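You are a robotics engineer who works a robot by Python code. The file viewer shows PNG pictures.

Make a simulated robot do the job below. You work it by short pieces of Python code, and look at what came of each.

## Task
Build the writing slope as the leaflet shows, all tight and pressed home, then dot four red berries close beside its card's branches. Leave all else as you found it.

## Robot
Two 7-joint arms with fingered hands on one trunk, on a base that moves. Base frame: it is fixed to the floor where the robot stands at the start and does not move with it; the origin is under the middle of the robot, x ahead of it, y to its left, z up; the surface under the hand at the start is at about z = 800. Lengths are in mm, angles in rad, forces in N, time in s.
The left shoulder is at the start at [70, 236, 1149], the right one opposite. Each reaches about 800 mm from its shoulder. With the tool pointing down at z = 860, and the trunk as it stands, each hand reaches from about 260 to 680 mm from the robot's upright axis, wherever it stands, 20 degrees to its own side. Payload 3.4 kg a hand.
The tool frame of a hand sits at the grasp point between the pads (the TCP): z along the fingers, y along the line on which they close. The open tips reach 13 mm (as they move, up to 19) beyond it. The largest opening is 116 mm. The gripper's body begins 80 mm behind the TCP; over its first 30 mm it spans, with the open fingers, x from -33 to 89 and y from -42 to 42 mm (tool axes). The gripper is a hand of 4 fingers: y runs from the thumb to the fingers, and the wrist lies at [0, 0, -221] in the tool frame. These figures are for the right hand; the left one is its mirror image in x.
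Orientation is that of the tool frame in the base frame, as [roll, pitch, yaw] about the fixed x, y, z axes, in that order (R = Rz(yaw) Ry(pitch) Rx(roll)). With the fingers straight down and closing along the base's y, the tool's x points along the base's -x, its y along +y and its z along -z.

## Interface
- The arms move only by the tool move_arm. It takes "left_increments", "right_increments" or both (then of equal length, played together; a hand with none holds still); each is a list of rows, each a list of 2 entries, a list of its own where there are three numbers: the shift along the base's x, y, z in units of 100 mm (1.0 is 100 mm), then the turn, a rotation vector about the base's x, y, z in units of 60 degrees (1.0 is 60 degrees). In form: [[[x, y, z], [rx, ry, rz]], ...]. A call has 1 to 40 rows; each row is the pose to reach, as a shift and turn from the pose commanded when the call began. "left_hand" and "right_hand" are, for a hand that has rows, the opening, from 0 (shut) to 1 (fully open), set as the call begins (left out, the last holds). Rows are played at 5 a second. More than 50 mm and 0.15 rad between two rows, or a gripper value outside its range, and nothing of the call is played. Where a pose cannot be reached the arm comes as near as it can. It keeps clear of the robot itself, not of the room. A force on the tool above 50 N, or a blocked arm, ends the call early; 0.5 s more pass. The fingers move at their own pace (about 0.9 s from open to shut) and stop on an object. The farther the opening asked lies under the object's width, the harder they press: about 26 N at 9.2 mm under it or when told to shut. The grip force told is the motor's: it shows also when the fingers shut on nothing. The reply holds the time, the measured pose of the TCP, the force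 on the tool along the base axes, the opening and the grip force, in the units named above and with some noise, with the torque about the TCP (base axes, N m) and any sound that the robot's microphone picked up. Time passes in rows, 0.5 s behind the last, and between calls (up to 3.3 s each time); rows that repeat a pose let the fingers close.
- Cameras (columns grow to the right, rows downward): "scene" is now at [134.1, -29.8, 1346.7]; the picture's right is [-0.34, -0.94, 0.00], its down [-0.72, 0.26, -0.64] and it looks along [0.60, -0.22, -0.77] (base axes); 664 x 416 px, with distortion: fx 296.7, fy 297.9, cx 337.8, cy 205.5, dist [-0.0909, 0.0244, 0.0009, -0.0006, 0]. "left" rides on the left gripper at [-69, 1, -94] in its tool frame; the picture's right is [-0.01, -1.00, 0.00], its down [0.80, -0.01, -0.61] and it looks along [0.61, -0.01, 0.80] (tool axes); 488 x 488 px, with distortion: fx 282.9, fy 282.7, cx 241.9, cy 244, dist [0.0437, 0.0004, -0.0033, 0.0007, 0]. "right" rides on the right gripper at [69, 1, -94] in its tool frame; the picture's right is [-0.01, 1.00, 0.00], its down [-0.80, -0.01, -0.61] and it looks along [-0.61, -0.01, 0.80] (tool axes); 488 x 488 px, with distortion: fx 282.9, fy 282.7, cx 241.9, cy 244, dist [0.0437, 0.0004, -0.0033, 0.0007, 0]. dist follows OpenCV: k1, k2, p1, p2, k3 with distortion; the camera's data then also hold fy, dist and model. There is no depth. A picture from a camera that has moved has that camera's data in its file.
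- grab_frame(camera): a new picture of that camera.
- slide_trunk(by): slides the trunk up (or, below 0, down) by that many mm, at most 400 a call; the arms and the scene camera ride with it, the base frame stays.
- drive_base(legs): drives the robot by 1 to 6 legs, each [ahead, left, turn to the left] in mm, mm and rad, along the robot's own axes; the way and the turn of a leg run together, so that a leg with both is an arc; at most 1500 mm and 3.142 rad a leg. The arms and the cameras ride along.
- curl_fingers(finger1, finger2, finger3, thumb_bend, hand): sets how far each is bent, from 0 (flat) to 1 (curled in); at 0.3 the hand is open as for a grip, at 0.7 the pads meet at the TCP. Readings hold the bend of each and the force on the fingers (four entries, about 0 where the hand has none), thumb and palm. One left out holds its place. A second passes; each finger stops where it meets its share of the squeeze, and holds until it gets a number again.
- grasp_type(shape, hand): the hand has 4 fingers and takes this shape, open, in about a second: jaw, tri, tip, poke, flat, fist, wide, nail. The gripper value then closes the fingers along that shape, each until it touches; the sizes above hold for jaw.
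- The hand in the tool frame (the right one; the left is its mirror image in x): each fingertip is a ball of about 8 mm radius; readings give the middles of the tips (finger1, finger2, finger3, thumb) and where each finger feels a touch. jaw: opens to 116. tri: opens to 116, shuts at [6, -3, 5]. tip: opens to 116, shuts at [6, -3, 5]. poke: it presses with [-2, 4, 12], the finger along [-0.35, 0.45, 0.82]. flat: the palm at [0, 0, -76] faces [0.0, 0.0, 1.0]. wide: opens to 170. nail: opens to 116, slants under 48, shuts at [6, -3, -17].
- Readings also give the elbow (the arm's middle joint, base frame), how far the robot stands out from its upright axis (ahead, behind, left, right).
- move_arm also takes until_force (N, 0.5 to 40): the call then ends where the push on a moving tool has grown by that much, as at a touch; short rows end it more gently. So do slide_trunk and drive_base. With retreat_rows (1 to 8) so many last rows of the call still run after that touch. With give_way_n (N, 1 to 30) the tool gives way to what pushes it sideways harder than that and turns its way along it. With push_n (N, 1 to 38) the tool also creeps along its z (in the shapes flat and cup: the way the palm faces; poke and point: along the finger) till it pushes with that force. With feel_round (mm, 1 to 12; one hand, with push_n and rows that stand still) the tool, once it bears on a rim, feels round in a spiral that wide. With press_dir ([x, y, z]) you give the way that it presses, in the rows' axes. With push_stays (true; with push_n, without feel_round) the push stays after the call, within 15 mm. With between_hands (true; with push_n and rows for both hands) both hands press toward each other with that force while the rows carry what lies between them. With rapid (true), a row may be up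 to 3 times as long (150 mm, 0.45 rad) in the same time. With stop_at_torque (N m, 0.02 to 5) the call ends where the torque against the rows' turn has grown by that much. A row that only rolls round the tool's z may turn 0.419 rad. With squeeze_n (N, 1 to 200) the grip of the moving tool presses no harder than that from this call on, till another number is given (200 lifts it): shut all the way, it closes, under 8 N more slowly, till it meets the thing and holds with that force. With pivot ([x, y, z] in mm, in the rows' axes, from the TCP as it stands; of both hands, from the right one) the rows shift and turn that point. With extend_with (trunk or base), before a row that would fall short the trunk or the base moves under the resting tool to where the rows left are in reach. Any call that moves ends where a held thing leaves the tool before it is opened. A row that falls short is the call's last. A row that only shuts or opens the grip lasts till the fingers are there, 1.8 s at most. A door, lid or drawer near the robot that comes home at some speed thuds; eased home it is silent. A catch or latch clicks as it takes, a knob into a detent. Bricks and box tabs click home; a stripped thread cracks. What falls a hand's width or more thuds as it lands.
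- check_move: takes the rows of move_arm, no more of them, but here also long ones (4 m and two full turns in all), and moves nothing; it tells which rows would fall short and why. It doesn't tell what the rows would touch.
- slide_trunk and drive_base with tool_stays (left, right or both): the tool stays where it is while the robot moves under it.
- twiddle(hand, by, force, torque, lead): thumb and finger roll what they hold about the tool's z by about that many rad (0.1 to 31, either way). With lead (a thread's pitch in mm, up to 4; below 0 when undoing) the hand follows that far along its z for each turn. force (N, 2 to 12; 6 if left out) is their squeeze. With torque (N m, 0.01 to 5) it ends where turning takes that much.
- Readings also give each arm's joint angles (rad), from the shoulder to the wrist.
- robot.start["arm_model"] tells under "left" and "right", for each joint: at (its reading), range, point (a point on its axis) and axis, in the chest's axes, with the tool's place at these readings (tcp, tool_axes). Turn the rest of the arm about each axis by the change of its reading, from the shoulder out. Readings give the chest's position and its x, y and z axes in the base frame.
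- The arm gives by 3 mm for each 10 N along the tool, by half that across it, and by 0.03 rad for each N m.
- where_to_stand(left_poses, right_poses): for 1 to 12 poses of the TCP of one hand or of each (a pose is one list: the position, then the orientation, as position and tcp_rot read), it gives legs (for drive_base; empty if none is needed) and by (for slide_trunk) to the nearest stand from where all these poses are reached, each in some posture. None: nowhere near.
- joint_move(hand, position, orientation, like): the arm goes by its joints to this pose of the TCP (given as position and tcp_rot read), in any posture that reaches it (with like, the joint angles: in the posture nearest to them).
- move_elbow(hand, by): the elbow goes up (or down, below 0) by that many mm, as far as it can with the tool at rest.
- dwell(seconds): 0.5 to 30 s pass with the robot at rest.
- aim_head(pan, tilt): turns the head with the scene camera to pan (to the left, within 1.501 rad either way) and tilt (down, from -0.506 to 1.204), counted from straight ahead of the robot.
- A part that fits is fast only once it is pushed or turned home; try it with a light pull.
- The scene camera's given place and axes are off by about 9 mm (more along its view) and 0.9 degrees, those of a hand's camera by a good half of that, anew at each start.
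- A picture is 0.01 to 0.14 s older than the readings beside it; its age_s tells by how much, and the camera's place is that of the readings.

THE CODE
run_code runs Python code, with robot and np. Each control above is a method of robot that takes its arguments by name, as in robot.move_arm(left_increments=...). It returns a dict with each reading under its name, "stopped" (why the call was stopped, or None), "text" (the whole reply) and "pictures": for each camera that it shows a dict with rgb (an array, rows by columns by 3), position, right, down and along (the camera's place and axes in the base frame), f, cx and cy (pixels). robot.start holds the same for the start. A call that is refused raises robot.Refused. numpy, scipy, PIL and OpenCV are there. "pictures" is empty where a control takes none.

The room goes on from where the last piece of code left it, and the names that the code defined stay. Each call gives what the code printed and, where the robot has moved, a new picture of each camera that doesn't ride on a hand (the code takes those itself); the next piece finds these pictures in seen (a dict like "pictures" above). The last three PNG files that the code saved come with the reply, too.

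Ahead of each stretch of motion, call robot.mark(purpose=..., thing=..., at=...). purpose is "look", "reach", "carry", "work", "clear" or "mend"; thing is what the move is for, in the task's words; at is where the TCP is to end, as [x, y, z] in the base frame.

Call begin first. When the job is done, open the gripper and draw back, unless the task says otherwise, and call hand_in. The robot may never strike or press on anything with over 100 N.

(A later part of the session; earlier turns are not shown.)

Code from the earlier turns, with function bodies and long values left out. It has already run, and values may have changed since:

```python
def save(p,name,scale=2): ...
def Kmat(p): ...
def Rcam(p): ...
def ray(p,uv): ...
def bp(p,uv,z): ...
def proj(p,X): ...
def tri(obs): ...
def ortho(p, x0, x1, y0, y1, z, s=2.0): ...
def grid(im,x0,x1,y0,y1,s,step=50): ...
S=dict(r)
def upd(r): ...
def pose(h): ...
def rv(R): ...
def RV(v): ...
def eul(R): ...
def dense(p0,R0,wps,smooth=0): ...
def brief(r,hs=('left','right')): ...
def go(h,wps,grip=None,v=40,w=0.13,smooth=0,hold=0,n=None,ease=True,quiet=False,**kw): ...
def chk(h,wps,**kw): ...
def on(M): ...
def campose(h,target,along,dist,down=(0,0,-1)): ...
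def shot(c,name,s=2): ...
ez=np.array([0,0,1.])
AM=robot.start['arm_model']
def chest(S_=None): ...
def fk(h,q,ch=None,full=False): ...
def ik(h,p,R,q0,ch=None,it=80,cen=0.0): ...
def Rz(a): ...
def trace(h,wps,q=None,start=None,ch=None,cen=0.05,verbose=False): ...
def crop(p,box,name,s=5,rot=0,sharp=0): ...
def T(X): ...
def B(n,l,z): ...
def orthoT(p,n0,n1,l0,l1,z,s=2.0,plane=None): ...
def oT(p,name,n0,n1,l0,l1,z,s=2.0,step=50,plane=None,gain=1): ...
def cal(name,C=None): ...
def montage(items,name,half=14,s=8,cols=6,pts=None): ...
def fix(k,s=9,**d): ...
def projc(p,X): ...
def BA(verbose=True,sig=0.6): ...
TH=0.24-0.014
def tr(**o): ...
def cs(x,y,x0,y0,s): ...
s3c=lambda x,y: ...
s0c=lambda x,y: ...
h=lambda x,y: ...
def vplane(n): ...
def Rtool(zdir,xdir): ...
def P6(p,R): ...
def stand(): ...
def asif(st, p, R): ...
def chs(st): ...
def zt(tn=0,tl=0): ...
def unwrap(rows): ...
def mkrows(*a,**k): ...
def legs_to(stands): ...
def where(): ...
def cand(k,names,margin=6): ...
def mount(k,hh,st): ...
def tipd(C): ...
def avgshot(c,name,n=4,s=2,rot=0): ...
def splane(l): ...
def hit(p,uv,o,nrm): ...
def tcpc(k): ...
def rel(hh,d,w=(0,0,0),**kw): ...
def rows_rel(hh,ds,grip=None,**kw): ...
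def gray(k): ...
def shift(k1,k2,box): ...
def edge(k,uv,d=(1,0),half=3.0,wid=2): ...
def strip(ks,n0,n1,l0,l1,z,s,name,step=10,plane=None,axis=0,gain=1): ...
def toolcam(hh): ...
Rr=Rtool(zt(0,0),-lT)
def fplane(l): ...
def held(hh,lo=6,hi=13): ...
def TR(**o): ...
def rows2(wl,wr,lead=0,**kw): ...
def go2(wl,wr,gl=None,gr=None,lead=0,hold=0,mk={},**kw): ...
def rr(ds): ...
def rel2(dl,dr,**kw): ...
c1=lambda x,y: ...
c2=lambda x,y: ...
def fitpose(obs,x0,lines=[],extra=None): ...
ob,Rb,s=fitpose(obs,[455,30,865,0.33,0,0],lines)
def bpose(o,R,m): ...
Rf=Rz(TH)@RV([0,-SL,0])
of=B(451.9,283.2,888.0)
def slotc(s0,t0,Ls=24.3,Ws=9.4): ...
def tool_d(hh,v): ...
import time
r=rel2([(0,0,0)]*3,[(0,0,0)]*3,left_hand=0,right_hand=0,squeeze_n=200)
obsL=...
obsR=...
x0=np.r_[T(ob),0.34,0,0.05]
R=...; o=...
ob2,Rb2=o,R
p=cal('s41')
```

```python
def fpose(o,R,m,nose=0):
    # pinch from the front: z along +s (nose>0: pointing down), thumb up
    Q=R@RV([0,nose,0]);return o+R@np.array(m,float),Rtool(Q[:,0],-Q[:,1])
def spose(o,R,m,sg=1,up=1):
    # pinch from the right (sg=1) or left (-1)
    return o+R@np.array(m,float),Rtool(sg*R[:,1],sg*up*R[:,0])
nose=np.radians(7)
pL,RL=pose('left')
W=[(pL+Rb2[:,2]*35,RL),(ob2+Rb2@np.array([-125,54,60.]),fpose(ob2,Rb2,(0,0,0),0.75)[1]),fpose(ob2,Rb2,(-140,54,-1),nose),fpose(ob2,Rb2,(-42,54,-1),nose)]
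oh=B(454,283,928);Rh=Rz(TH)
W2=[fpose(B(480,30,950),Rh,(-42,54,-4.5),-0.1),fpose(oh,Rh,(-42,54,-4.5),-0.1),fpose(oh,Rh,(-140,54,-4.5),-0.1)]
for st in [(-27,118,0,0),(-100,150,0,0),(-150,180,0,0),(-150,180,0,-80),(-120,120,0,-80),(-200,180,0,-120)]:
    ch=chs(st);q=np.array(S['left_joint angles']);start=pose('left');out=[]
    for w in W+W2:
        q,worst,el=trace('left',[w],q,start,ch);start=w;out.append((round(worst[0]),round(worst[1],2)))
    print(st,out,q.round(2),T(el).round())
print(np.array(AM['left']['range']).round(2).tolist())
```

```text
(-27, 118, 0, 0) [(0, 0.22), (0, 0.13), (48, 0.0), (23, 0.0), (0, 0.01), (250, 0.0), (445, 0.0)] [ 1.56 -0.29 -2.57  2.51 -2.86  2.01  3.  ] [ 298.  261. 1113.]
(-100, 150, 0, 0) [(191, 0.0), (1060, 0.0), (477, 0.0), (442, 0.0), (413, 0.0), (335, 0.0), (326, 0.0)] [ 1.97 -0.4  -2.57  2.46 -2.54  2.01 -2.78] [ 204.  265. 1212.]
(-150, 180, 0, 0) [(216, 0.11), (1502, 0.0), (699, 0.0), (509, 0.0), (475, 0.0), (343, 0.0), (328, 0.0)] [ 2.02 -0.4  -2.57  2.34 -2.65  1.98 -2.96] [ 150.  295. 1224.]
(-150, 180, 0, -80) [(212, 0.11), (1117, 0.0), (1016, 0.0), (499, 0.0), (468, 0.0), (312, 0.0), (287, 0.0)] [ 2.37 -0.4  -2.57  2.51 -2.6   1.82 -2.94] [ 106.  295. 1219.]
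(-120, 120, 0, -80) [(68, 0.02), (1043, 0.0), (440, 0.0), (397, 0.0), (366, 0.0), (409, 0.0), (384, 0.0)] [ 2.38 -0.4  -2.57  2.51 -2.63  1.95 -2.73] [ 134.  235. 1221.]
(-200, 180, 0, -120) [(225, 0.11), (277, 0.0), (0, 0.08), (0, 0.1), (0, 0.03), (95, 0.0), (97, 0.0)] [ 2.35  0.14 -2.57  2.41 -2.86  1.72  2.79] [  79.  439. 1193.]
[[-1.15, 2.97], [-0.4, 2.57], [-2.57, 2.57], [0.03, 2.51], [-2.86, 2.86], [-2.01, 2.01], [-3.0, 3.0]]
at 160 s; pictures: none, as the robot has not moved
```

```python
rng=np.random.default_rng(0)
def sols(hh,w,ch,n=12):
    lo,hi=np.array(AM[hh]['range']).T;out=[]
    for i in range(n):
        q,e,el,m=ik(hh,w[0],w[1],rng.uniform(lo,hi)*0.8,ch,it=60,cen=0.08)
        if e<2 and not any(np.abs(q-o[0]).max()<0.8 for o in out):out.append((q,m,el))
    return sorted(out,key=lambda x:-x[1])
flip=lambda w:(w[0],w[1]@RV([0,0,np.pi]))
t0=time.time()
for st in [(-27,118,0,0),(-150,150,0,0),(-200,150,0,-100)]:
    ch=chs(st);print(st)
    for hh in('left','right'):
        for nm,w in [('pre',W[2]),('grasp',W[3]),('over',W2[1]),('out',W2[2]),('side',spose(of,Rf,(0,123 if hh=='left' else -123,-4.5),-1 if hh=='left' else 1))]:
            for fl in (0,1):
                s_=sols(hh,flip(w) if fl else w,ch,6)
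                print('  ',hh,nm,'flip' if fl else 'up  ',[(q.round(1).tolist(),round(m,2)) for q,m,el in s_[:2]])
print(time.time()-t0)
```

```text
(-27, 118, 0, 0)
   left pre up   [([-0.6, -0.2, -0.9, 1.9, 1.2, 0.8, 1.1], 0.2)]
   left pre flip [([0.1, 0.1, -1.4, 1.9, -1.3, -1.4, 1.0], 0.52), ([-0.2, 0.0, -1.1, 1.9, 1.6, 1.2, -2.1], 0.42)]
   left grasp up   [([0.6, 0.1, -1.5, 1.7, 2.3, 1.6, 1.2], 0.41), ([-0.2, -0.2, -0.8, 1.7, -1.5, -0.8, -2.2], 0.2)]
   left grasp flip [([0.5, 0.1, -1.4, 1.7, -1.0, -1.5, 1.2], 0.52), ([-0.1, -0.1, -0.9, 1.7, 1.7, 1.0, -2.2], 0.29)]
   left over up   [([-0.7, 0.0, -0.1, 2.3, -2.0, -0.1, -1.2], 0.18), ([-0.7, -0.2, -0.0, 2.3, -1.2, 0.1, -2.0], 0.18)]
   left over flip [([0.1, 1.2, -1.1, 2.3, -1.2, -1.2, 1.9], 0.18), ([-0.7, -0.0, -0.0, 2.3, 0.1, 0.0, -0.1], 0.18)]
   left out up   [([0.4, 1.3, -1.7, 2.5, -1.4, -1.6, -1.2], 0.04), ([-1.1, 0.5, -0.2, 2.5, -2.0, -0.6, -1.0], 0.04)]
   left out flip [([-0.0, 1.3, -1.3, 2.5, 1.6, 1.5, -1.2], 0.04), ([0.3, 1.3, -1.6, 2.5, -1.5, -1.5, 1.9], 0.04)]
   left side up   [([0.8, 0.9, -1.0, 0.8, -0.3, 1.7, -2.3], 0.27), ([0.6, 0.7, -0.4, 0.8, 2.4, -1.8, 1.0], 0.17)]
   left side flip [([0.6, 0.8, -0.6, 0.8, -0.7, 1.8, 1.0], 0.2), ([0.5, 0.5, 0.1, 0.8, 1.9, -2.0, -2.0], 0.0)]
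   right pre up   [([-0.8, -0.1, -0.7, 2.2, -1.8, -0.4, -1.5], 0.3), ([-0.0, 0.5, -1.2, 2.2, 1.9, 1.3, 1.7], 0.3)]
   right pre flip [([0.1, 0.6, -1.4, 2.2, -1.2, -1.4, 1.7], 0.3), ([-1.0, -0.4, -0.5, 2.2, 0.2, 0.2, -0.5], 0.01)]
   right grasp up   [([-0.1, 0.3, -0.8, 2.0, 2.0, 0.9, 1.5], 0.46), ([0.1, 0.4, -1.1, 2.0, -1.1, -1.1, -1.5], 0.46)]
   right grasp flip [([-0.3, 0.1, -0.7, 2.0, 1.9, 0.7, -1.7], 0.46), ([-0.2, 0.2, -0.7, 2.0, -1.2, -0.8, 1.5], 0.46)]
   right over up   []
   right over flip []
   right out up   []
   right out flip []
   right side up   [([0.4, 0.2, -0.5, 1.3, -1.2, 1.2, -1.8], 0.61), ([0.3, 0.0, -0.2, 1.3, 1.7, -1.4, 1.4], 0.44)]
   right side flip [([0.9, 0.6, -1.3, 1.3, -0.3, 0.8, 0.9], 0.98), ([0.4, 0.2, -0.4, 1.3, 1.9, -1.2, -1.8], 0.59)]
(-150, 150, 0, 0)
   left pre up   [([0.4, -0.0, -1.3, 1.6, -1.0, -1.3, -2.0], 0.38), ([0.3, -0.1, -1.1, 1.6, 2.0, 1.2, 1.1], 0.33)]
   left pre flip [([0.9, 0.0, -1.8, 1.6, -0.5, -1.7, 1.5], 0.32), ([-0.0, -0.3, -0.9, 1.6, -1.5, -0.9, 1.0], 0.15)]
   left grasp up   [([0.4, -0.2, -1.0, 1.2, -1.1, -1.0, -2.0], 0.21)]
   left grasp flip [([0.6, -0.1, -1.1, 1.2, 2.2, 1.1, -2.0], 0.28), ([0.5, -0.1, -1.1, 1.2, -1.0, -1.1, 1.2], 0.26)]
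   left over up   [([1.2, 0.9, -2.0, 2.0, -0.8, -1.4, -1.0], 0.53), ([-0.1, 0.2, -0.3, 2.0, -1.2, -0.4, -1.9], 0.53)]
   left over flip [([0.8, 0.9, -1.5, 2.0, 2.2, 1.2, -1.2], 0.53), ([-0.1, 0.4, -0.4, 2.0, 2.0, 0.6, -1.7], 0.53)]
   left out up   [([0.8, 1.0, -1.8, 2.3, -1.0, -1.5, -1.2], 0.25), ([-0.6, -0.1, -0.1, 2.3, -1.8, -0.0, -1.5], 0.25)]
   left out flip [([0.1, 1.0, -1.0, 2.3, -1.2, -1.1, 1.8], 0.25), ([-0.6, -0.2, -0.1, 2.3, -1.4, 0.0, 1.2], 0.24)]
   left side up   []
   left side flip []
   right pre up   [([-0.1, 0.3, -0.7, 2.1, 2.1, 0.8, 1.5], 0.46), ([-0.3, 0.1, -0.6, 2.1, -1.1, -0.6, -1.8], 0.46)]
   right pre flip [([-0.2, 0.1, -0.6, 2.1, -1.1, -0.6, 1.4], 0.46)]
   right grasp up   [([0.1, 0.1, -0.6, 1.8, 2.2, 0.6, 1.4], 0.52)]
   right grasp flip [([0.0, -0.0, -0.4, 1.8, -0.9, -0.5, 1.2], 0.35)]
   right over up   []
   right over flip []
   right out up   [([0.4, -0.4, -1.3, 1.1, -1.4, -1.3, -1.6], 0.01), ([0.3, -0.4, -1.2, 1.1, 1.7, 1.3, 1.5], 0.0)]
   right out flip [([0.4, -0.4, -1.3, 1.1, -1.4, -1.3, 1.6], 0.02)]
   right side up   []
   right side flip []
(-200, 150, 0, -100)
   left pre up   [([1.0, 0.0, -1.5, 1.6, -0.5, -1.6, -2.0], 0.4), ([0.5, -0.1, -1.0, 1.6, 2.2, 1.3, 0.8], 0.26)]
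   left pre flip [([0.6, -0.1, -1.2, 1.6, -0.8, -1.4, 0.9], 0.34), ([0.5, -0.1, -1.1, 1.6, 2.2, 1.3, -2.3], 0.28)]
   left grasp up   [([1.7, -0.2, -2.2, 1.3, -2.8, 1.3, 1.8], 0.1)]
   left grasp flip [([0.8, -0.1, -1.1, 1.3, -0.7, -1.2, 1.0], 0.28), ([1.7, -0.2, -2.2, 1.3, -2.8, 1.3, -1.3], 0.09)]
   left over up   [([0.7, 0.9, -1.1, 2.0, -0.6, -1.0, -1.6], 0.49)]
   left over flip [([1.4, 0.9, -1.9, 2.0, -0.5, -1.2, 2.0], 0.49), ([0.3, 0.6, -0.5, 2.0, 2.5, 0.8, -2.0], 0.38)]
   left out up   [([0.1, 0.8, -0.6, 2.4, -0.8, -1.0, -1.8], 0.13)]
   left out flip [([0.7, 1.1, -1.2, 2.4, -0.7, -1.2, 1.6], 0.13), ([-0.2, 0.1, -0.2, 2.4, -0.5, -0.5, 0.5], 0.13)]
   left side up   []
   left side flip []
   right pre up   [([1.2, 0.7, -1.7, 2.1, -0.3, -1.5, -1.1], 0.37)]
   right pre flip [([0.8, 0.7, -1.3, 2.1, -0.5, -1.4, 1.7], 0.37), ([0.8, 0.6, -1.3, 2.1, 2.6, 1.3, -1.5], 0.22)]
   right grasp up   [([1.5, 0.5, -1.9, 1.8, -0.2, -1.2, -1.0], 0.69)]
   right grasp flip [([0.3, 0.0, -0.5, 1.8, -0.6, -0.8, 1.0], 0.44)]
   right over up   []
   right over flip []
   right out up   []
   right out flip [([0.7, -0.4, -1.3, 1.3, -1.0, -1.4, 1.4], 0.02)]
   right side up   []
   right side flip []
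8.911240816116333
at 160 s; pictures: none, as the robot has not moved
```

```python
def fposeF(*a,**k):return flip(fpose(*a,**k))
st=(-60,118,0.15,0)
ch=chs(st)
qL=np.array(S['left_joint angles']);qR=np.array(S['right_joint angles'])
# retract at the present stand
wL1=[(pL+Rb2[:,2]*30,RL),(B(400,130,985),RL)]
pR,RR_=pose('right')
wR1=[(pR+Rb2[:,2]*30,RR_),(B(470,-150,930),RR_),(B(470,-270,960),Rr)]
q1,w_,el=trace('left',wL1);print(q1.round(2),w_,T(el).round())
q1r,w_,el=trace('right',wR1);print(q1r.round(2),w_,T(el).round())
print('R after drive',T(fk('right',q1r,ch)[0]).round())
pre=fposeF(ob2,Rb2,(-165,54,35),0.25)
q2,e,el,m=ik('left',*pre,[0.3,0.1,-1.4,1.9,-1.1,-1.4,1.1],ch,cen=0.05);print(q2.round(2),e,T(el).round(),m,T(pre[0]).round())
for f in np.linspace(0,1,9):
    pp,RR2,pts,ax=fk('left',q1+(q2-q1)*f,ch,True);print(round(f,2),T(pp).round(),'z',T(RR2[:,2]).round(2),'wrist',T(pts[5]).round(),'elb',T(pts[3]).round())
q=q2;start=pre
for w in [fposeF(ob2,Rb2,(-135,54,-1),nose),fposeF(ob2,Rb2,(-42,54,-1),nose)]+[flip(x) for x in W2]:
    q,worst,el=trace('left',[w],q,start,ch);start=w;print(q.round(2),np.round(worst,2),T(el).round())
q=q1r;start=fk('right',q1r,ch)[:2]
for w in [spose(oh,Rh,(0,-175,-4.5),1,-1),spose(oh,Rh,(0,-133,-4.5),1,-1),spose(of,Rf,(0,-133,-4.5),1,-1)]:
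    q,worst,el=trace('right',[w],q,start,ch);start=w;print('R',q.round(2),np.round(worst,2),T(el).round())
```

```text
[ 1.95  0.04 -1.83  1.42 -1.23  1.74  1.38] (np.float64(0.023897295708310715), 0.2307454445030528) [ 298.  339. 1233.]
[ 1.58  1.15 -1.46  1.53 -1.57  1.69  0.38] (np.float64(0.01072830747118084), 0.31226045630213295) [ 180. -355. 1144.]
R after drive [ 489. -193.  960.]
[ 0.05 -0.09 -1.34  1.88 -1.2  -1.4   0.79] 0.010959304309962888 [ -1. 314. 869.] 0.3162195324789979 [320.  60. 910.]
0.0 [360. 193. 985.] z [-0.07  0.33 -0.94] wrist [ 377.  120. 1194.] elb [ 229.  384. 1233.]
0.12 [322.  81. 905.] z [-0.16 -0.1  -0.98] wrist [ 358.  103. 1122.] elb [ 244.  382. 1171.]
0.25 [268. -30. 884.] z [-0.26 -0.53 -0.81] wrist [ 326.   86. 1064.] elb [ 245.  377. 1108.]
0.38 [ 229. -116.  918.] z [-0.26 -0.85 -0.46] wrist [ 287.   72. 1019.] elb [ 231.  370. 1047.]
0.5 [ 227. -161.  977.] z [-0.08 -1.   -0.06] wrist [245.  60. 989.] elb [203. 362. 990.]
0.62 [ 261. -156. 1025.] z [ 0.26 -0.93  0.24] wrist [203.  50. 971.] elb [164. 351. 942.]
0.75 [ 310. -108. 1032.] z [ 0.66 -0.69  0.31] wrist [165.  45. 963.] elb [115. 340. 905.]
0.88 [341. -29. 989.] z [ 0.94 -0.32  0.13] wrist [133.  43. 961.] elb [ 59. 327. 880.]
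1.0 [320.  60. 910.] z [ 0.97  0.07 -0.23] wrist [105.  44. 962.] elb [ -1. 314. 869.]
[ 0.1   0.01 -1.3   1.76 -1.27 -1.24  1.01] [0.01 0.37] [ 10. 341. 867.]
[ 0.3  -0.09 -1.18  1.53 -1.12 -1.12  1.04] [0.01 0.31] [ 68. 325. 884.]
[ 0.34  0.   -1.21  1.68 -1.25 -1.1   1.38] [0.01 0.34] [ 75. 351. 884.]
[ 0.1   0.84 -0.88  2.16 -1.17 -0.87  1.73] [0.   0.36] [-19. 554. 942.]
[-0.17  1.04 -0.93  2.38 -1.4  -1.05  1.83] [0.02 0.13] [-71. 582. 979.]
R [ 0.88  0.92 -1.29  1.48 -0.13  0.9   1.17] [0.01 0.29] [ 221. -281. 1026.]
R [ 0.89  0.82 -1.29  1.48 -0.16  0.81  1.19] [0.   1.03] [ 233. -260. 1016.]
R [ 0.78  0.75 -1.21  1.36 -0.24  0.87  0.9 ] [0.   1.06] [ 227. -245.  990.]
at 160 s; pictures: none, as the robot has not moved
```

```python
wL1=[(pL+Rb2[:,2]*35,RL),(B(400,95,1010),RL)]
wR1=[(pR+Rb2[:,2]*35,RR_),(B(460,-140,940),RR_),(B(480,-270,970),Rr)]
robot.mark(purpose="mend",thing="top board",at=[float(x) for x in fposeF(ob2,Rb2,(-42,54,-1),nose)[0]])
r=go2(wL1,wR1,mk=dict(smooth=15))
if r and not r['stopped']:
    r=upd(robot.drive_base(legs=legs_to([st])));print(r['stopped']);where()
    pre=fposeF(ob2,Rb2,(-160,54,50),0.3)
    q1=np.array(S['left_joint angles'])
    q2,e,el,m=ik('left',*pre,[0.65,0.2,-1.6,1.88,-1.0,-1.6,1.2],None);print(q2.round(2),e,T(el).round(),m,T(pre[0]).round())
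    for f in np.linspace(0,1,9):
        pp,RR2,pts,ax=fk('left',q1+(q2-q1)*f,None,True);print(round(f,2),T(pp).round(),'z',T(RR2[:,2]).round(2),'wrist',T(pts[5]).round(),'elb',T(pts[3]).round())
avgshot('left','l35');avgshot('right','r30')
```

```text
left p [372.0, 181.5, 1012.2] rot [-3.138, 0.34, -1.264] F [0.7, 0.6, -0.4] M [0.02, 0.01, 0.0] open 0.0 grip 26.4 
   ff [0.0, 0.0, 0.0, 0.0, 0.0, 0.0] q [1.96, -0.079, -1.777, 1.267, -1.206, 1.806, 1.358] elb [217.5, 361.6, 1239.8]
right p [531.1, -157.3, 968.1] rot [-3.141, 0.001, -1.348] F [-0.2, -1.3, -0.6] M [0.01, -0.03, -0.02] open 0.0 grip 25.9 
   ff [0.0, 0.0, 0.1, 0.1, 0.0, 0.0] q [1.415, 1.098, -1.21, 1.477, -1.667, 1.782, 0.361] elb [264.5, -298.8, 1129.1]
  > left joints allow a turn about the tool's z of: [4.363, -1.745]
  > right joints allow a turn about the tool's z of: [2.618, -3.316]
stand [-26.8 118.1] 0.001 chest z 1141.3
left T [ 403.2   93.5 1012.2] elbow [ 293.  304. 1240.]
right T [ 482.3 -272.3  968.1] elbow [ 191. -350. 1129.]
None
stand [-61.2 118.9] 0.148 chest z 1142.2
left T [ 368.   158.4 1010.6] elbow [ 229.  349. 1238.]
right T [ 503.1 -190.9  968. ] elbow [ 225. -310. 1128.]
[ 0.51 -0.08 -1.56  1.89 -0.8  -1.78  0.95] 1.2586635769654028e-05 [108. 331. 906.] 0.2281843132583512 [325.  55. 925.]
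0.0 [ 365.  158. 1014.] z [-0.07  0.33 -0.94] wrist [ 380.   85. 1223.] elb [ 228.  349. 1240.]
0.12 [338.  48. 940.] z [-0.13 -0.13 -0.98] wrist [ 367.   75. 1158.] elb [ 241.  351. 1193.]
0.25 [298. -59. 924.] z [-0.2  -0.56 -0.8 ] wrist [ 342.   65. 1102.] elb [ 246.  352. 1145.]
0.38 [ 272. -138.  955.] z [-0.17 -0.87 -0.46] wrist [ 308.   56. 1056.] elb [ 242.  351. 1097.]
0.5 [ 276. -173. 1006.] z [ 0.03 -1.   -0.07] wrist [ 269.   48. 1022.] elb [ 230.  349. 1050.]
0.62 [ 308. -160. 1042.] z [ 0.36 -0.91  0.2 ] wrist [228.  42. 999.] elb [ 210.  346. 1007.]
0.75 [ 346. -107. 1038.] z [ 0.72 -0.65  0.24] wrist [187.  37. 986.] elb [182. 342. 967.]
0.88 [359. -29. 993.] z [ 0.95 -0.29  0.05] wrist [148.  36. 982.] elb [148. 337. 933.]
1.0 [325.  55. 925.] z [ 0.96  0.09 -0.28] wrist [113.  36. 987.] elb [108. 331. 906.]
at 164 s; pictures: scene, l35.png, r30.png
```

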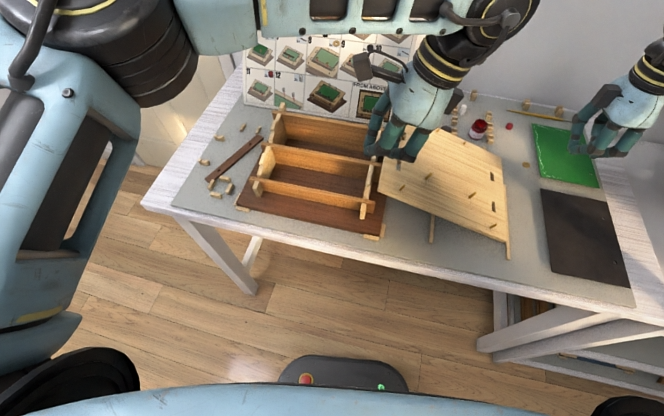

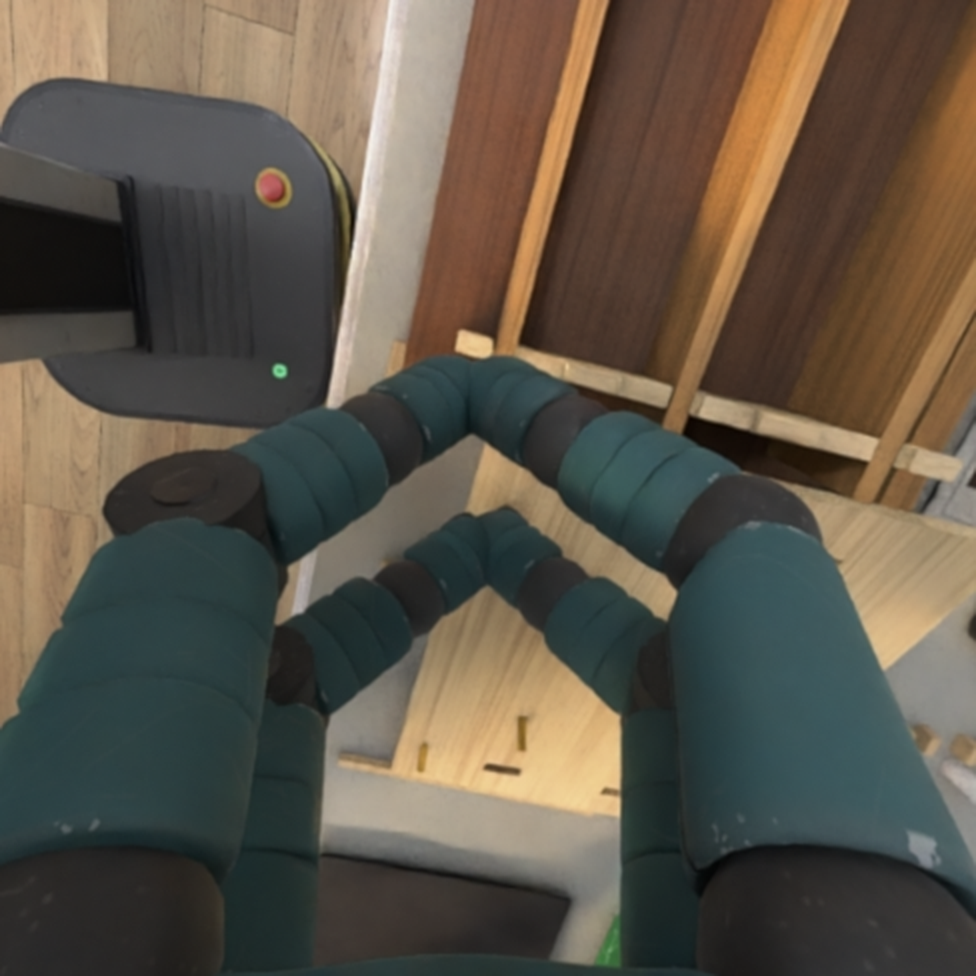

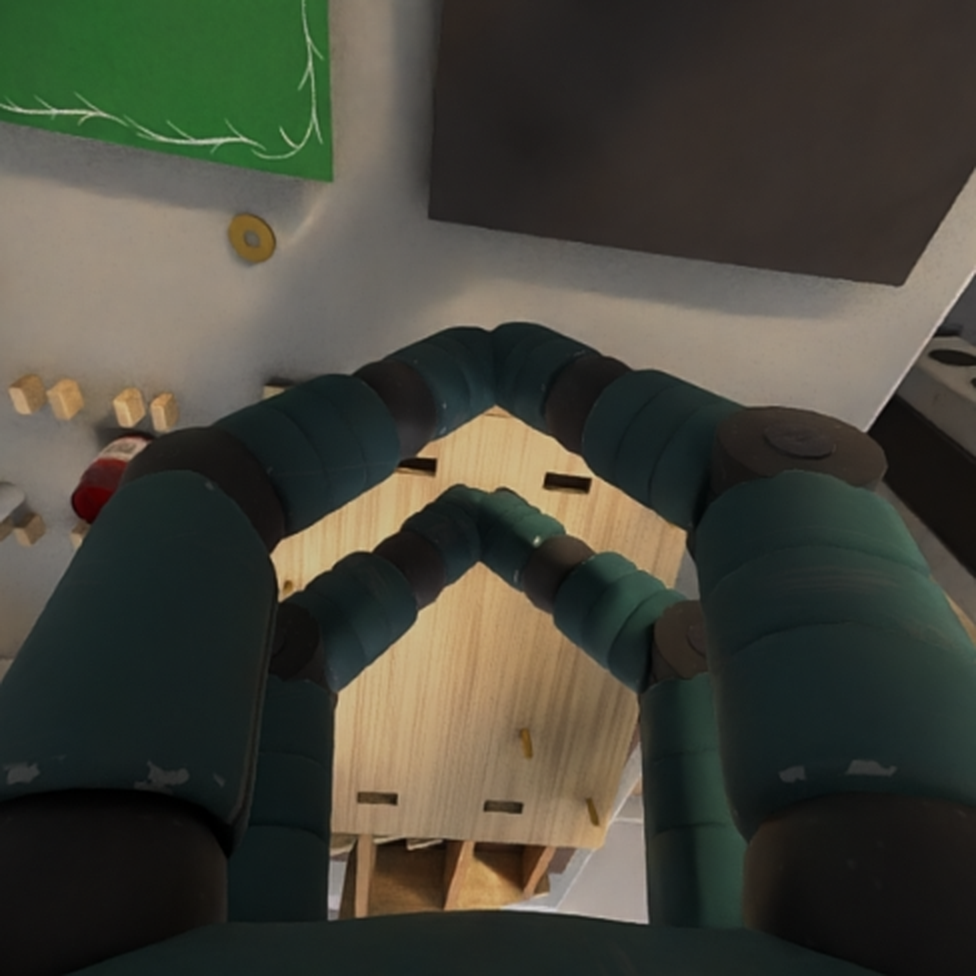

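```python
r=upd(robot.joint_move(hand='left',position=[float(x) for x in pre[0]],orientation=[float(x) for x in eul(pre[1])],like=[float(x) for x in q2]));brief(r,('left',));where()
avgshot('left','l36');avgshot('scene','s42')
Wg=[fposeF(ob2,Rb2,(-132,54,1),nose),fposeF(ob2,Rb2,(-42,54,-1),nose)]
chk('left',Wg)
```

```text
Traceback (most recent call last):
  File "code81", line 1, in <module>
    r=upd(robot.joint_move(hand='left',position=[float(x) for x in pre[0]],orientation=[float(x) for x in eul(pre[1])],like=[float(x) for x in q2]));brief(r,('left',));where()
          ~~~~~~~~~~~~~~~~^^^^^^^^^^^^^^^^^^^^^^^^^^^^^^^^^^^^^^^^^^^^^^^^^^^^^^^^^^^^^^^^^^^^^^^^^^^^^^^^^^^^^^^^^^^^^^^^^^^^^^^^^^^^^^^^^^^^^^^^^
Refused: it found no way there; nothing moved
at 164 s; pictures: scene
```

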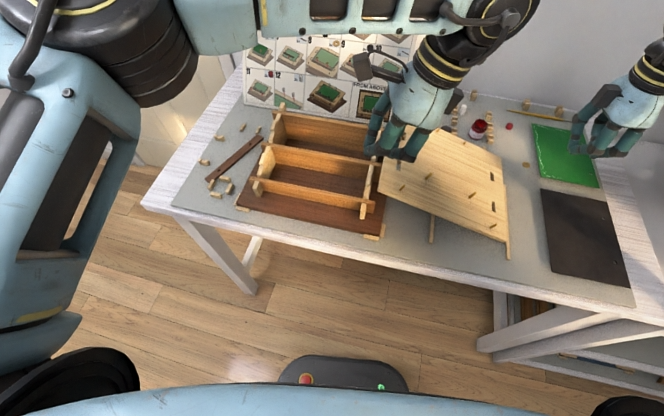

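```python
q1=np.array(S['left_joint angles'])
p0,R0=pose('left');f0=fk('left',q1)[:2]
path=[fk('left',q1+(q2-q1)*f)[:2] for f in np.linspace(0,1,17)[1:]]
Wg=[fposeF(ob2,Rb2,(-132,54,1),nose),fposeF(ob2,Rb2,(-42,54,-1),nose)]
r=chk('left',path+Wg,v=45,w=0.14)
print({k:v for k,v in r.items() if k not in('text','pictures')})
```

```text
33 rows: left hand would fall short: row 29 (row 29: the arm would meet the robot's body; short by 31.0 mm and 0.175 rad; another posture of the arm reaches the last pose; with extend_with the robot looks for a place from which the rows are in reach)
left fingertips at the last pose, as now bent (base frame): [[424.0, 150.0, 876.0], [413.0, 186.0, 884.0], [413.0, 188.0, 878.0], [422.0, 152.0, 867.0]]
{'stopped': None, 'left hand would fall short': "row 29 (row 29: the arm would meet the robot's body; short by 31.0 mm and 0.175 rad; another posture of the arm reaches the last pose; with extend_with the robot looks for a place from which the rows are in reach)", 'left fingertips at the last pose, as now bent (base frame)': [[424.0, 150.0, 876.0], [413.0, 186.0, 884.0], [413.0, 188.0, 878.0], [422.0, 152.0, 867.0]]}
at 164 s; pictures: scene
```

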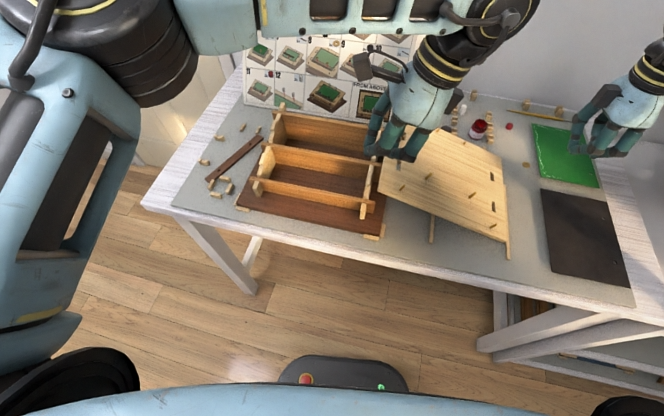

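```python
def swing(pre,seed,n=16,last=None):
    q2,e,el,m=ik('left',*pre,seed,None)
    return q2,[fk('left',q1+(q2-q1)*f)[:2] for f in np.linspace(0,1,n+1)[1:]]
for pre_,seed in [(fposeF(ob2,Rb2,(-130,54,45),0.45),[0.65,0.2,-1.6,1.88,-1.0,-1.6,1.2]),(fposeF(ob2,Rb2,(-130,54,45),0.3),[0.5,0.1,-1.4,1.8,-1.0,-1.5,1.2]),(fposeF(ob2,Rb2,(-120,54,60),0.3),[0.5,0.1,-1.4,1.8,-1.0,-1.5,1.2])]:
    q2_,path=swing(pre_,seed);print(q2_.round(2))
    for wps in (path,path+[fposeF(ob2,Rb2,(-128,54,3),0.33)],path+[fposeF(ob2,Rb2,(-128,54,3),0.33),fposeF(ob2,Rb2,(-95,54,0),0.22),Wg[1]]):
        rows=mkrows(p0,R0,wps,v=45,w=0.14);r=robot.check_move(left_increments=rows);print('  ',len(rows),r['text'].split('\n')[0][:200])
```

```text
[ 0.53 -0.14 -1.43  1.82 -0.64 -1.79  0.89]
   30 every row is in reach
   31 every row is in reach
   33 every row is in reach
[ 0.43 -0.08 -1.44  1.83 -0.85 -1.63  0.89]
   30 every row is in reach
   31 every row is in reach
   32 every row is in reach
[ 0.46 -0.12 -1.41  1.81 -0.82 -1.64  0.86]
   30 every row is in reach
   31 every row is in reach
   33 every row is in reach
at 164 s; pictures: scene
```

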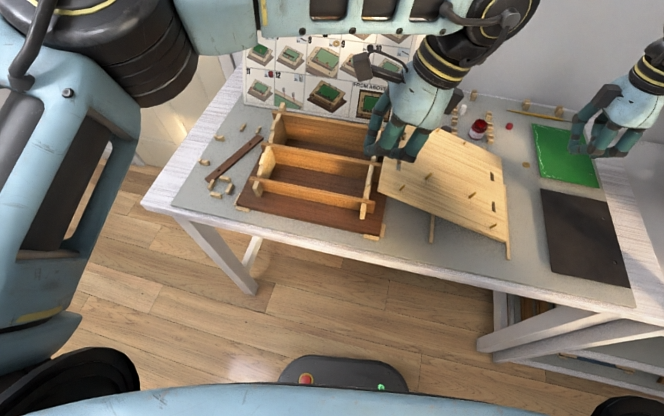

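```python
pre_=fposeF(ob2,Rb2,(-134,54,45),0.33)
q2_,path=swing(pre_,[0.5,0.1,-1.4,1.8,-1.0,-1.5,1.2])
for p_,R_ in path:
    # lowest clearance of hand points over the board, in board coords
    pts=np.array([[x,y,z] for x in(-30,30) for y,z in((-25,17),(25,17),(-55,-38),(55,-38),(-42,-110),(42,-110))]+[[-89,0,-95]])
    m=(Rb2.T@((p_+pts@R_.T)-ob2).T).T;ins=m[(m[:,0]>-112)&(abs(m[:,1])<142)]
    print(T(p_).round(),'minz',(p_+pts@R_.T)[:,2].min().round(),'over board',ins[:,2].min().round() if len(ins) else None)
ent=fposeF(ob2,Rb2,(-133,54,4),0.33)
rows=mkrows(p0,R0,path+[ent],v=45,w=0.14)
more=[fposeF(ob2,Rb2,(-95,54,0),0.22),Wg[1]]+[flip(x) for x in W2[:2]]+[fposeF(oh,Rh,(-128,54,0),0.1)]
rows+=[[list((p_-p0)/100),list(rv(R_@R0.T)/(np.pi/3))] for p_,R_ in more]
rows=unwrap(rows)
print(len(rows),robot.check_move(left_increments=rows)['text'])
```

```text
[354. 103. 971.] minz 949.0 over board 66.0
[336.  46. 942.] minz 918.0 over board 82.0
[316. -10. 928.] minz 897.0 over board 73.0
[296. -62. 929.] minz 893.0 over board None
[ 280. -106.  942.] minz 902.0 over board None
[ 271. -141.  964.] minz 923.0 over board None
[ 271. -165.  991.] minz 935.0 over board None
[ 281. -176. 1018.] minz 944.0 over board None
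[ 297. -175. 1040.] minz 956.0 over board None
[ 319. -162. 1055.] minz 968.0 over board None
[ 343. -139. 1058.] minz 976.0 over board 188.0
[ 364. -107. 1049.] minz 971.0 over board 162.0
[ 378.  -69. 1028.] minz 959.0 over board 127.0
[383. -28. 997.] minz 934.0 over board 120.0
[374.  15. 960.] minz 903.0 over board 69.0
[351.  57. 920.] minz 873.0 over board 63.0
36 every row is in reach
left fingertips at the last pose, as now bent (base frame): [[250.0, 384.0, 934.0], [238.0, 421.0, 930.0], [240.0, 421.0, 924.0], [248.0, 384.0, 925.0]]
at 164 s; pictures: scene
```

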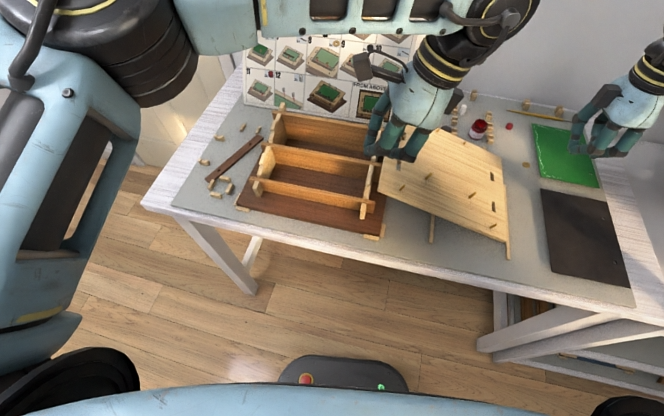

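```python
r=go('left',path+[fposeF(ob2,Rb2,(-136,54,12),0.33)],grip=0.25,v=45,w=0.14);where()
print(S['left_fingertips'])
avgshot('scene','s42');avgshot('left','l36')
```

```text
left p [325.9, 140.9, 890.1] rot [1.902, -0.304, 1.795] F [-0.2, -0.3, -0.2] M [0.02, -0.01, 0.0] open 28.8 grip 0.0 
   ff [0.0, 0.0, 0.1, 0.0, 0.0, 0.0] q [0.644, -0.04, -1.621, 1.81, -0.628, -1.778, 1.114] elb [55.6, 365.8, 922.6]
  > left joints allow a turn about the tool's z of: [5.061, -2.094]
stand [-61.2 118.8] 0.148 chest z 1142.7
left T [349.2  64.3 890.1] elbow [136. 344. 923.]
right T [ 503.4 -191.2  967.8] elbow [ 227. -308. 1130.]
[[-19.1, 21.6, 4.1], [18.3, 23.3, 5.6], [19.2, -22.1, 6.1], [-18.5, -22.5, 5.2]]
at 171 s; pictures: scene, s42.png, l36.png
```

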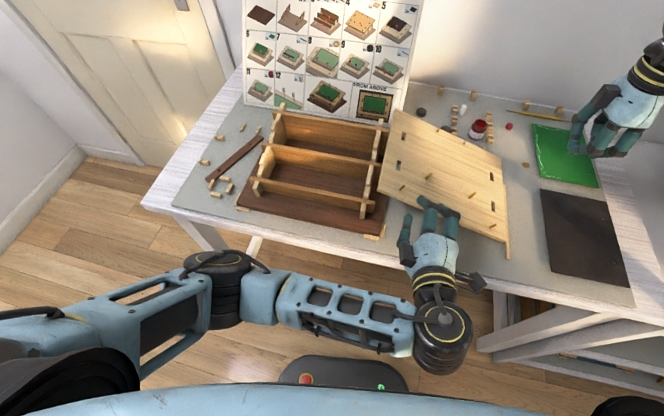

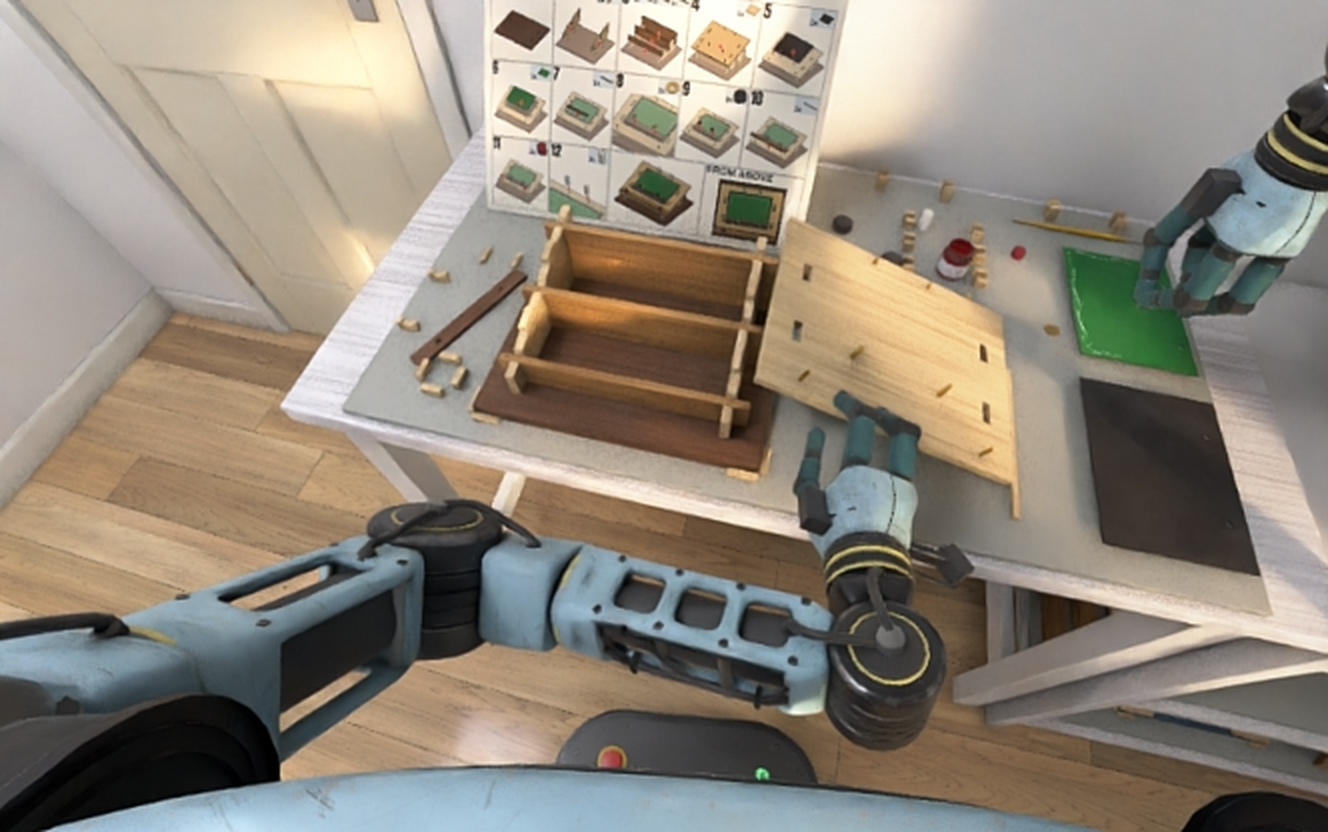

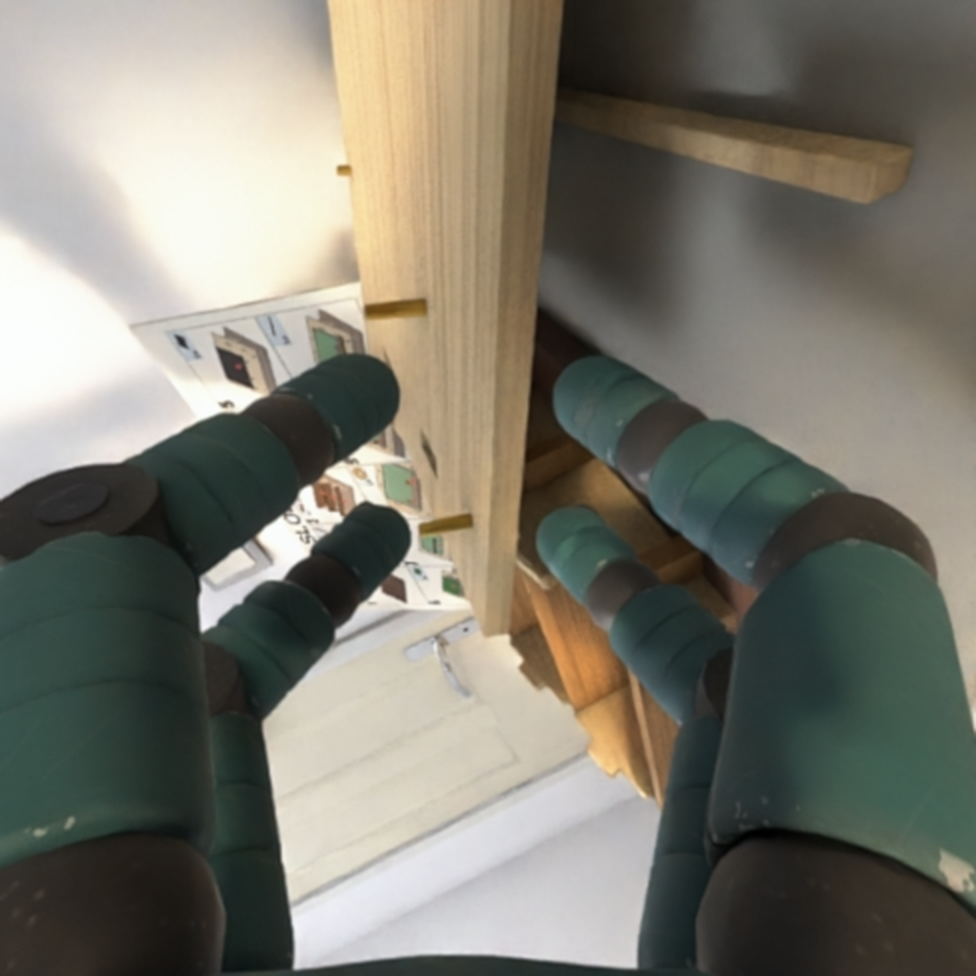

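```python
p=cal('l36')
for m in [(-110.5,140,0),(-110.5,140,-9),(-44,50,0),(-44,50,18),(-94.5,100,0),(-94.5,100,14),(98,35,8),(-110.5,30,0),(-110.5,30,-9)]:
    print(m,(projc(p,ob2+Rb2@np.array(m))[0]*2+0.5).round())
pL,RL=pose('left');print('TCP in board',(Rb2.T@(pL-ob2)).round(1),'cam',(Rb2.T@(tcpc('l36')[0]-ob2)).round(1) if isinstance(tcpc('l36'),tuple) else (Rb2.T@(tcpc('l36')-ob2)).round(1))
print((Rb2.T@RL).round(3))
print(S['left_fingertips'])
```

```text
(-110.5, 140, 0) [484. 641.]
(-110.5, 140, -9) [508. 634.]
(-44, 50, 0) [421. 310.]
(-44, 50, 18) [366. 316.]
(-94.5, 100, 0) [469. 523.]
(-94.5, 100, 14) [426. 532.]
(98, 35, 8) [331. 175.]
(-110.5, 30, 0) [491. 329.]
(-110.5, 30, -9) [529. 324.]
TCP in board [-135.9   52.4   14.4] cam [-136.7   51.8   12.2]
[[-0.001  0.327  0.945]
 [ 1.     0.     0.001]
 [ 0.     0.945 -0.327]]
[[-19.1, 21.6, 4.1], [18.3, 23.3, 5.6], [19.2, -22.1, 6.1], [-18.5, -22.5, 5.2]]
at 171 s; pictures: none, as the robot has not moved
```

```python
r=go('left',[fposeF(ob2,Rb2,(-126,55,2),0.3),fposeF(ob2,Rb2,(-95,55,0),0.2),fposeF(ob2,Rb2,(-42,55,-1),0.11)],v=20,w=0.06,smooth=8,until_force=4)
pL,RL=pose('left');print('TCP in board',(Rb2.T@(pL-ob2)).round(1),S['left_finger forces'])
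avgshot('scene','s43');avgshot('left','l37')
```

```text
left p [414.0, 171.6, 874.5] rot [1.686, -0.303, 1.793] F [-0.6, 0.7, -0.4] M [-0.03, 0.02, 0.0] open 28.8 grip 0.0 
   ff [0.0, 0.0, 0.1, 0.0, 0.0, 0.0] q [0.763, 0.009, -1.637, 1.543, -0.707, -1.463, 1.328] elb [74.4, 390.3, 946.2]
  > left joints allow a turn about the tool's z of: [5.061, -1.92]
TCP in board [-43.2  57.6  -3.8] [0.0, 0.0, 0.1, 0.0, 0.0, 0.0]
at 176 s; pictures: scene, s43.png, l37.png
```

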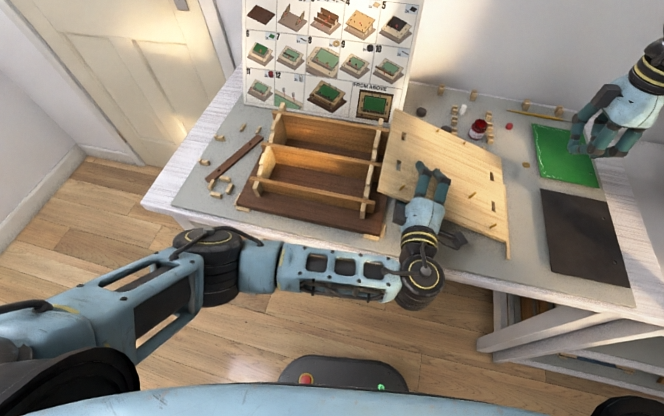

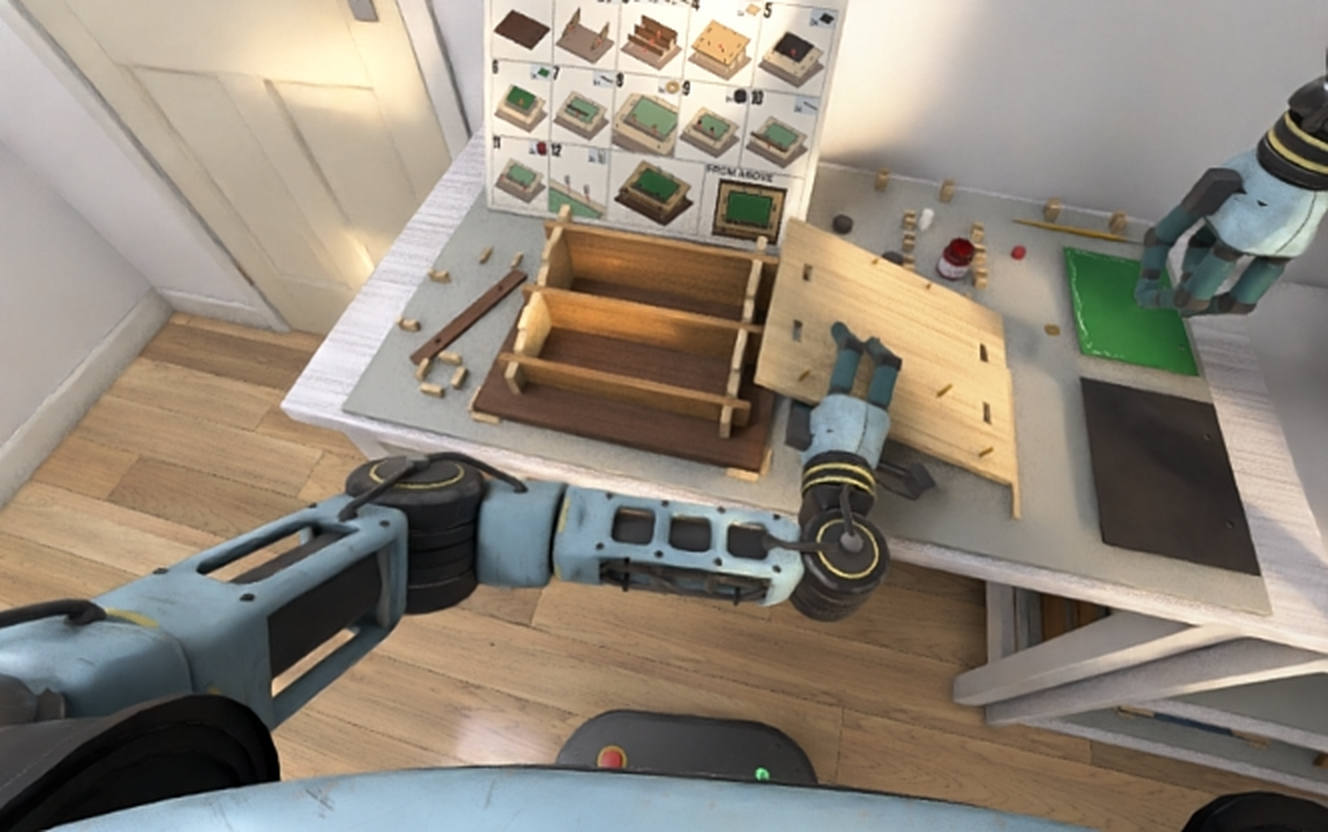

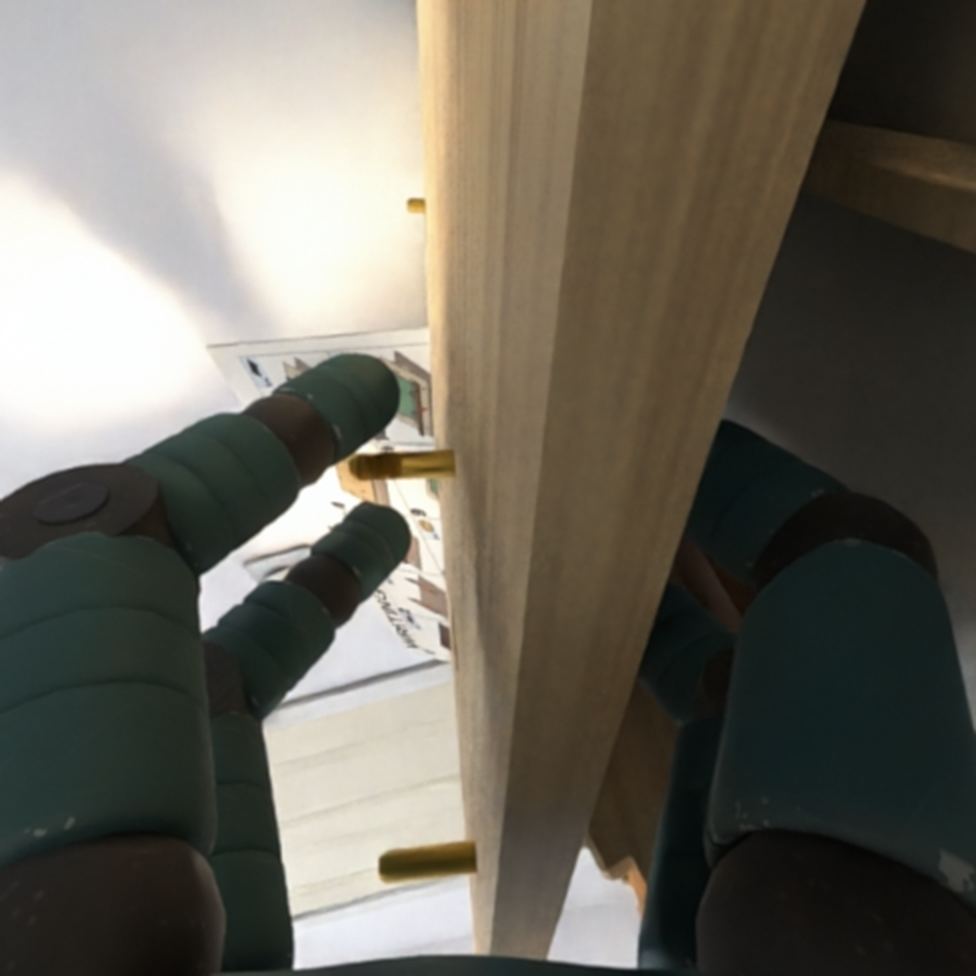

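```python
r=rows_rel('left',[(0,0,0)]*2,grip=0,squeeze_n=200);print(S['left_fingertips'])
if held('left'):
    pL,RL=pose('left')
    R1=RV(-0.17*Rb2[:,1])@RL
    r=go('left',[(pL+ez*22,R1)],v=6,w=0.045,hold=3);print(S['left_fingertips'])
avgshot('scene','s44');avgshot('left','l38');avgshot('right','r31')
```

```text
left p [414.5, 171.6, 875.0] rot [1.676, -0.309, 1.796] F [1.2, 0.0, 0.5] M [0.1, -0.08, 0.03] open 5.3 grip 26.5 
   ff [23.5, 25.2, 23.5, 0.0, 25.5, 0.0] q [0.764, 0.007, -1.641, 1.536, -0.717, -1.464, 1.33] elb [74.4, 390.3, 946.2]
  > left_mean force: [0.16, 0.0, 0.21]
  > left_touch: [[-19.2, 3.6, 3.7], [19.2, 4.0, 5.0], [19.2, -5.1, 4.2], [-19.0, -4.9, 3.4]]
  > right_mean force: [0.04, 0.1, 0.08]
  > left joints allow a turn about the tool's z of: [5.061, -1.92]
   T [442.4  74.4 875. ] F(T) [ 1.2 -0.3  0.5] M(T) [ 0.08 -0.1   0.03]
[[-19.7, 9.3, 3.5], [19.5, 9.5, 5.3], [19.2, -10.4, 5.4], [-18.3, -9.6, 4.2]]
left p [414.1, 171.3, 898.0] rot [1.512, -0.306, 1.792] F [0.1, -0.1, -3.7] M [0.15, 0.18, -0.01] open 6.0 grip 26.6 
   ff [24.0, 27.2, 24.5, 0.0, 30.3, 0.0] q [0.792, 0.042, -1.691, 1.546, -0.857, -1.44, 1.407] elb [76.6, 402.9, 943.5]
  > left_mean force: [-0.14, 0.03, -3.68]
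  > left_touch: [[-17.6, 3.2, 4.2], [18.7, 5.2, 5.4], [18.7, -4.3, 3.3], [-19.1, -4.8, 3.9]]
  > right_mean force: [-0.22, -0.23, 0.26]
  > left joints allow a turn about the tool's z of: [5.061, -1.745]
[[-19.7, 9.3, 3.5], [18.8, 9.6, 5.1], [19.4, -8.0, 4.2], [-18.6, -9.4, 3.4]]
at 179 s; pictures: scene, s44.png, l38.png, r31.png
```

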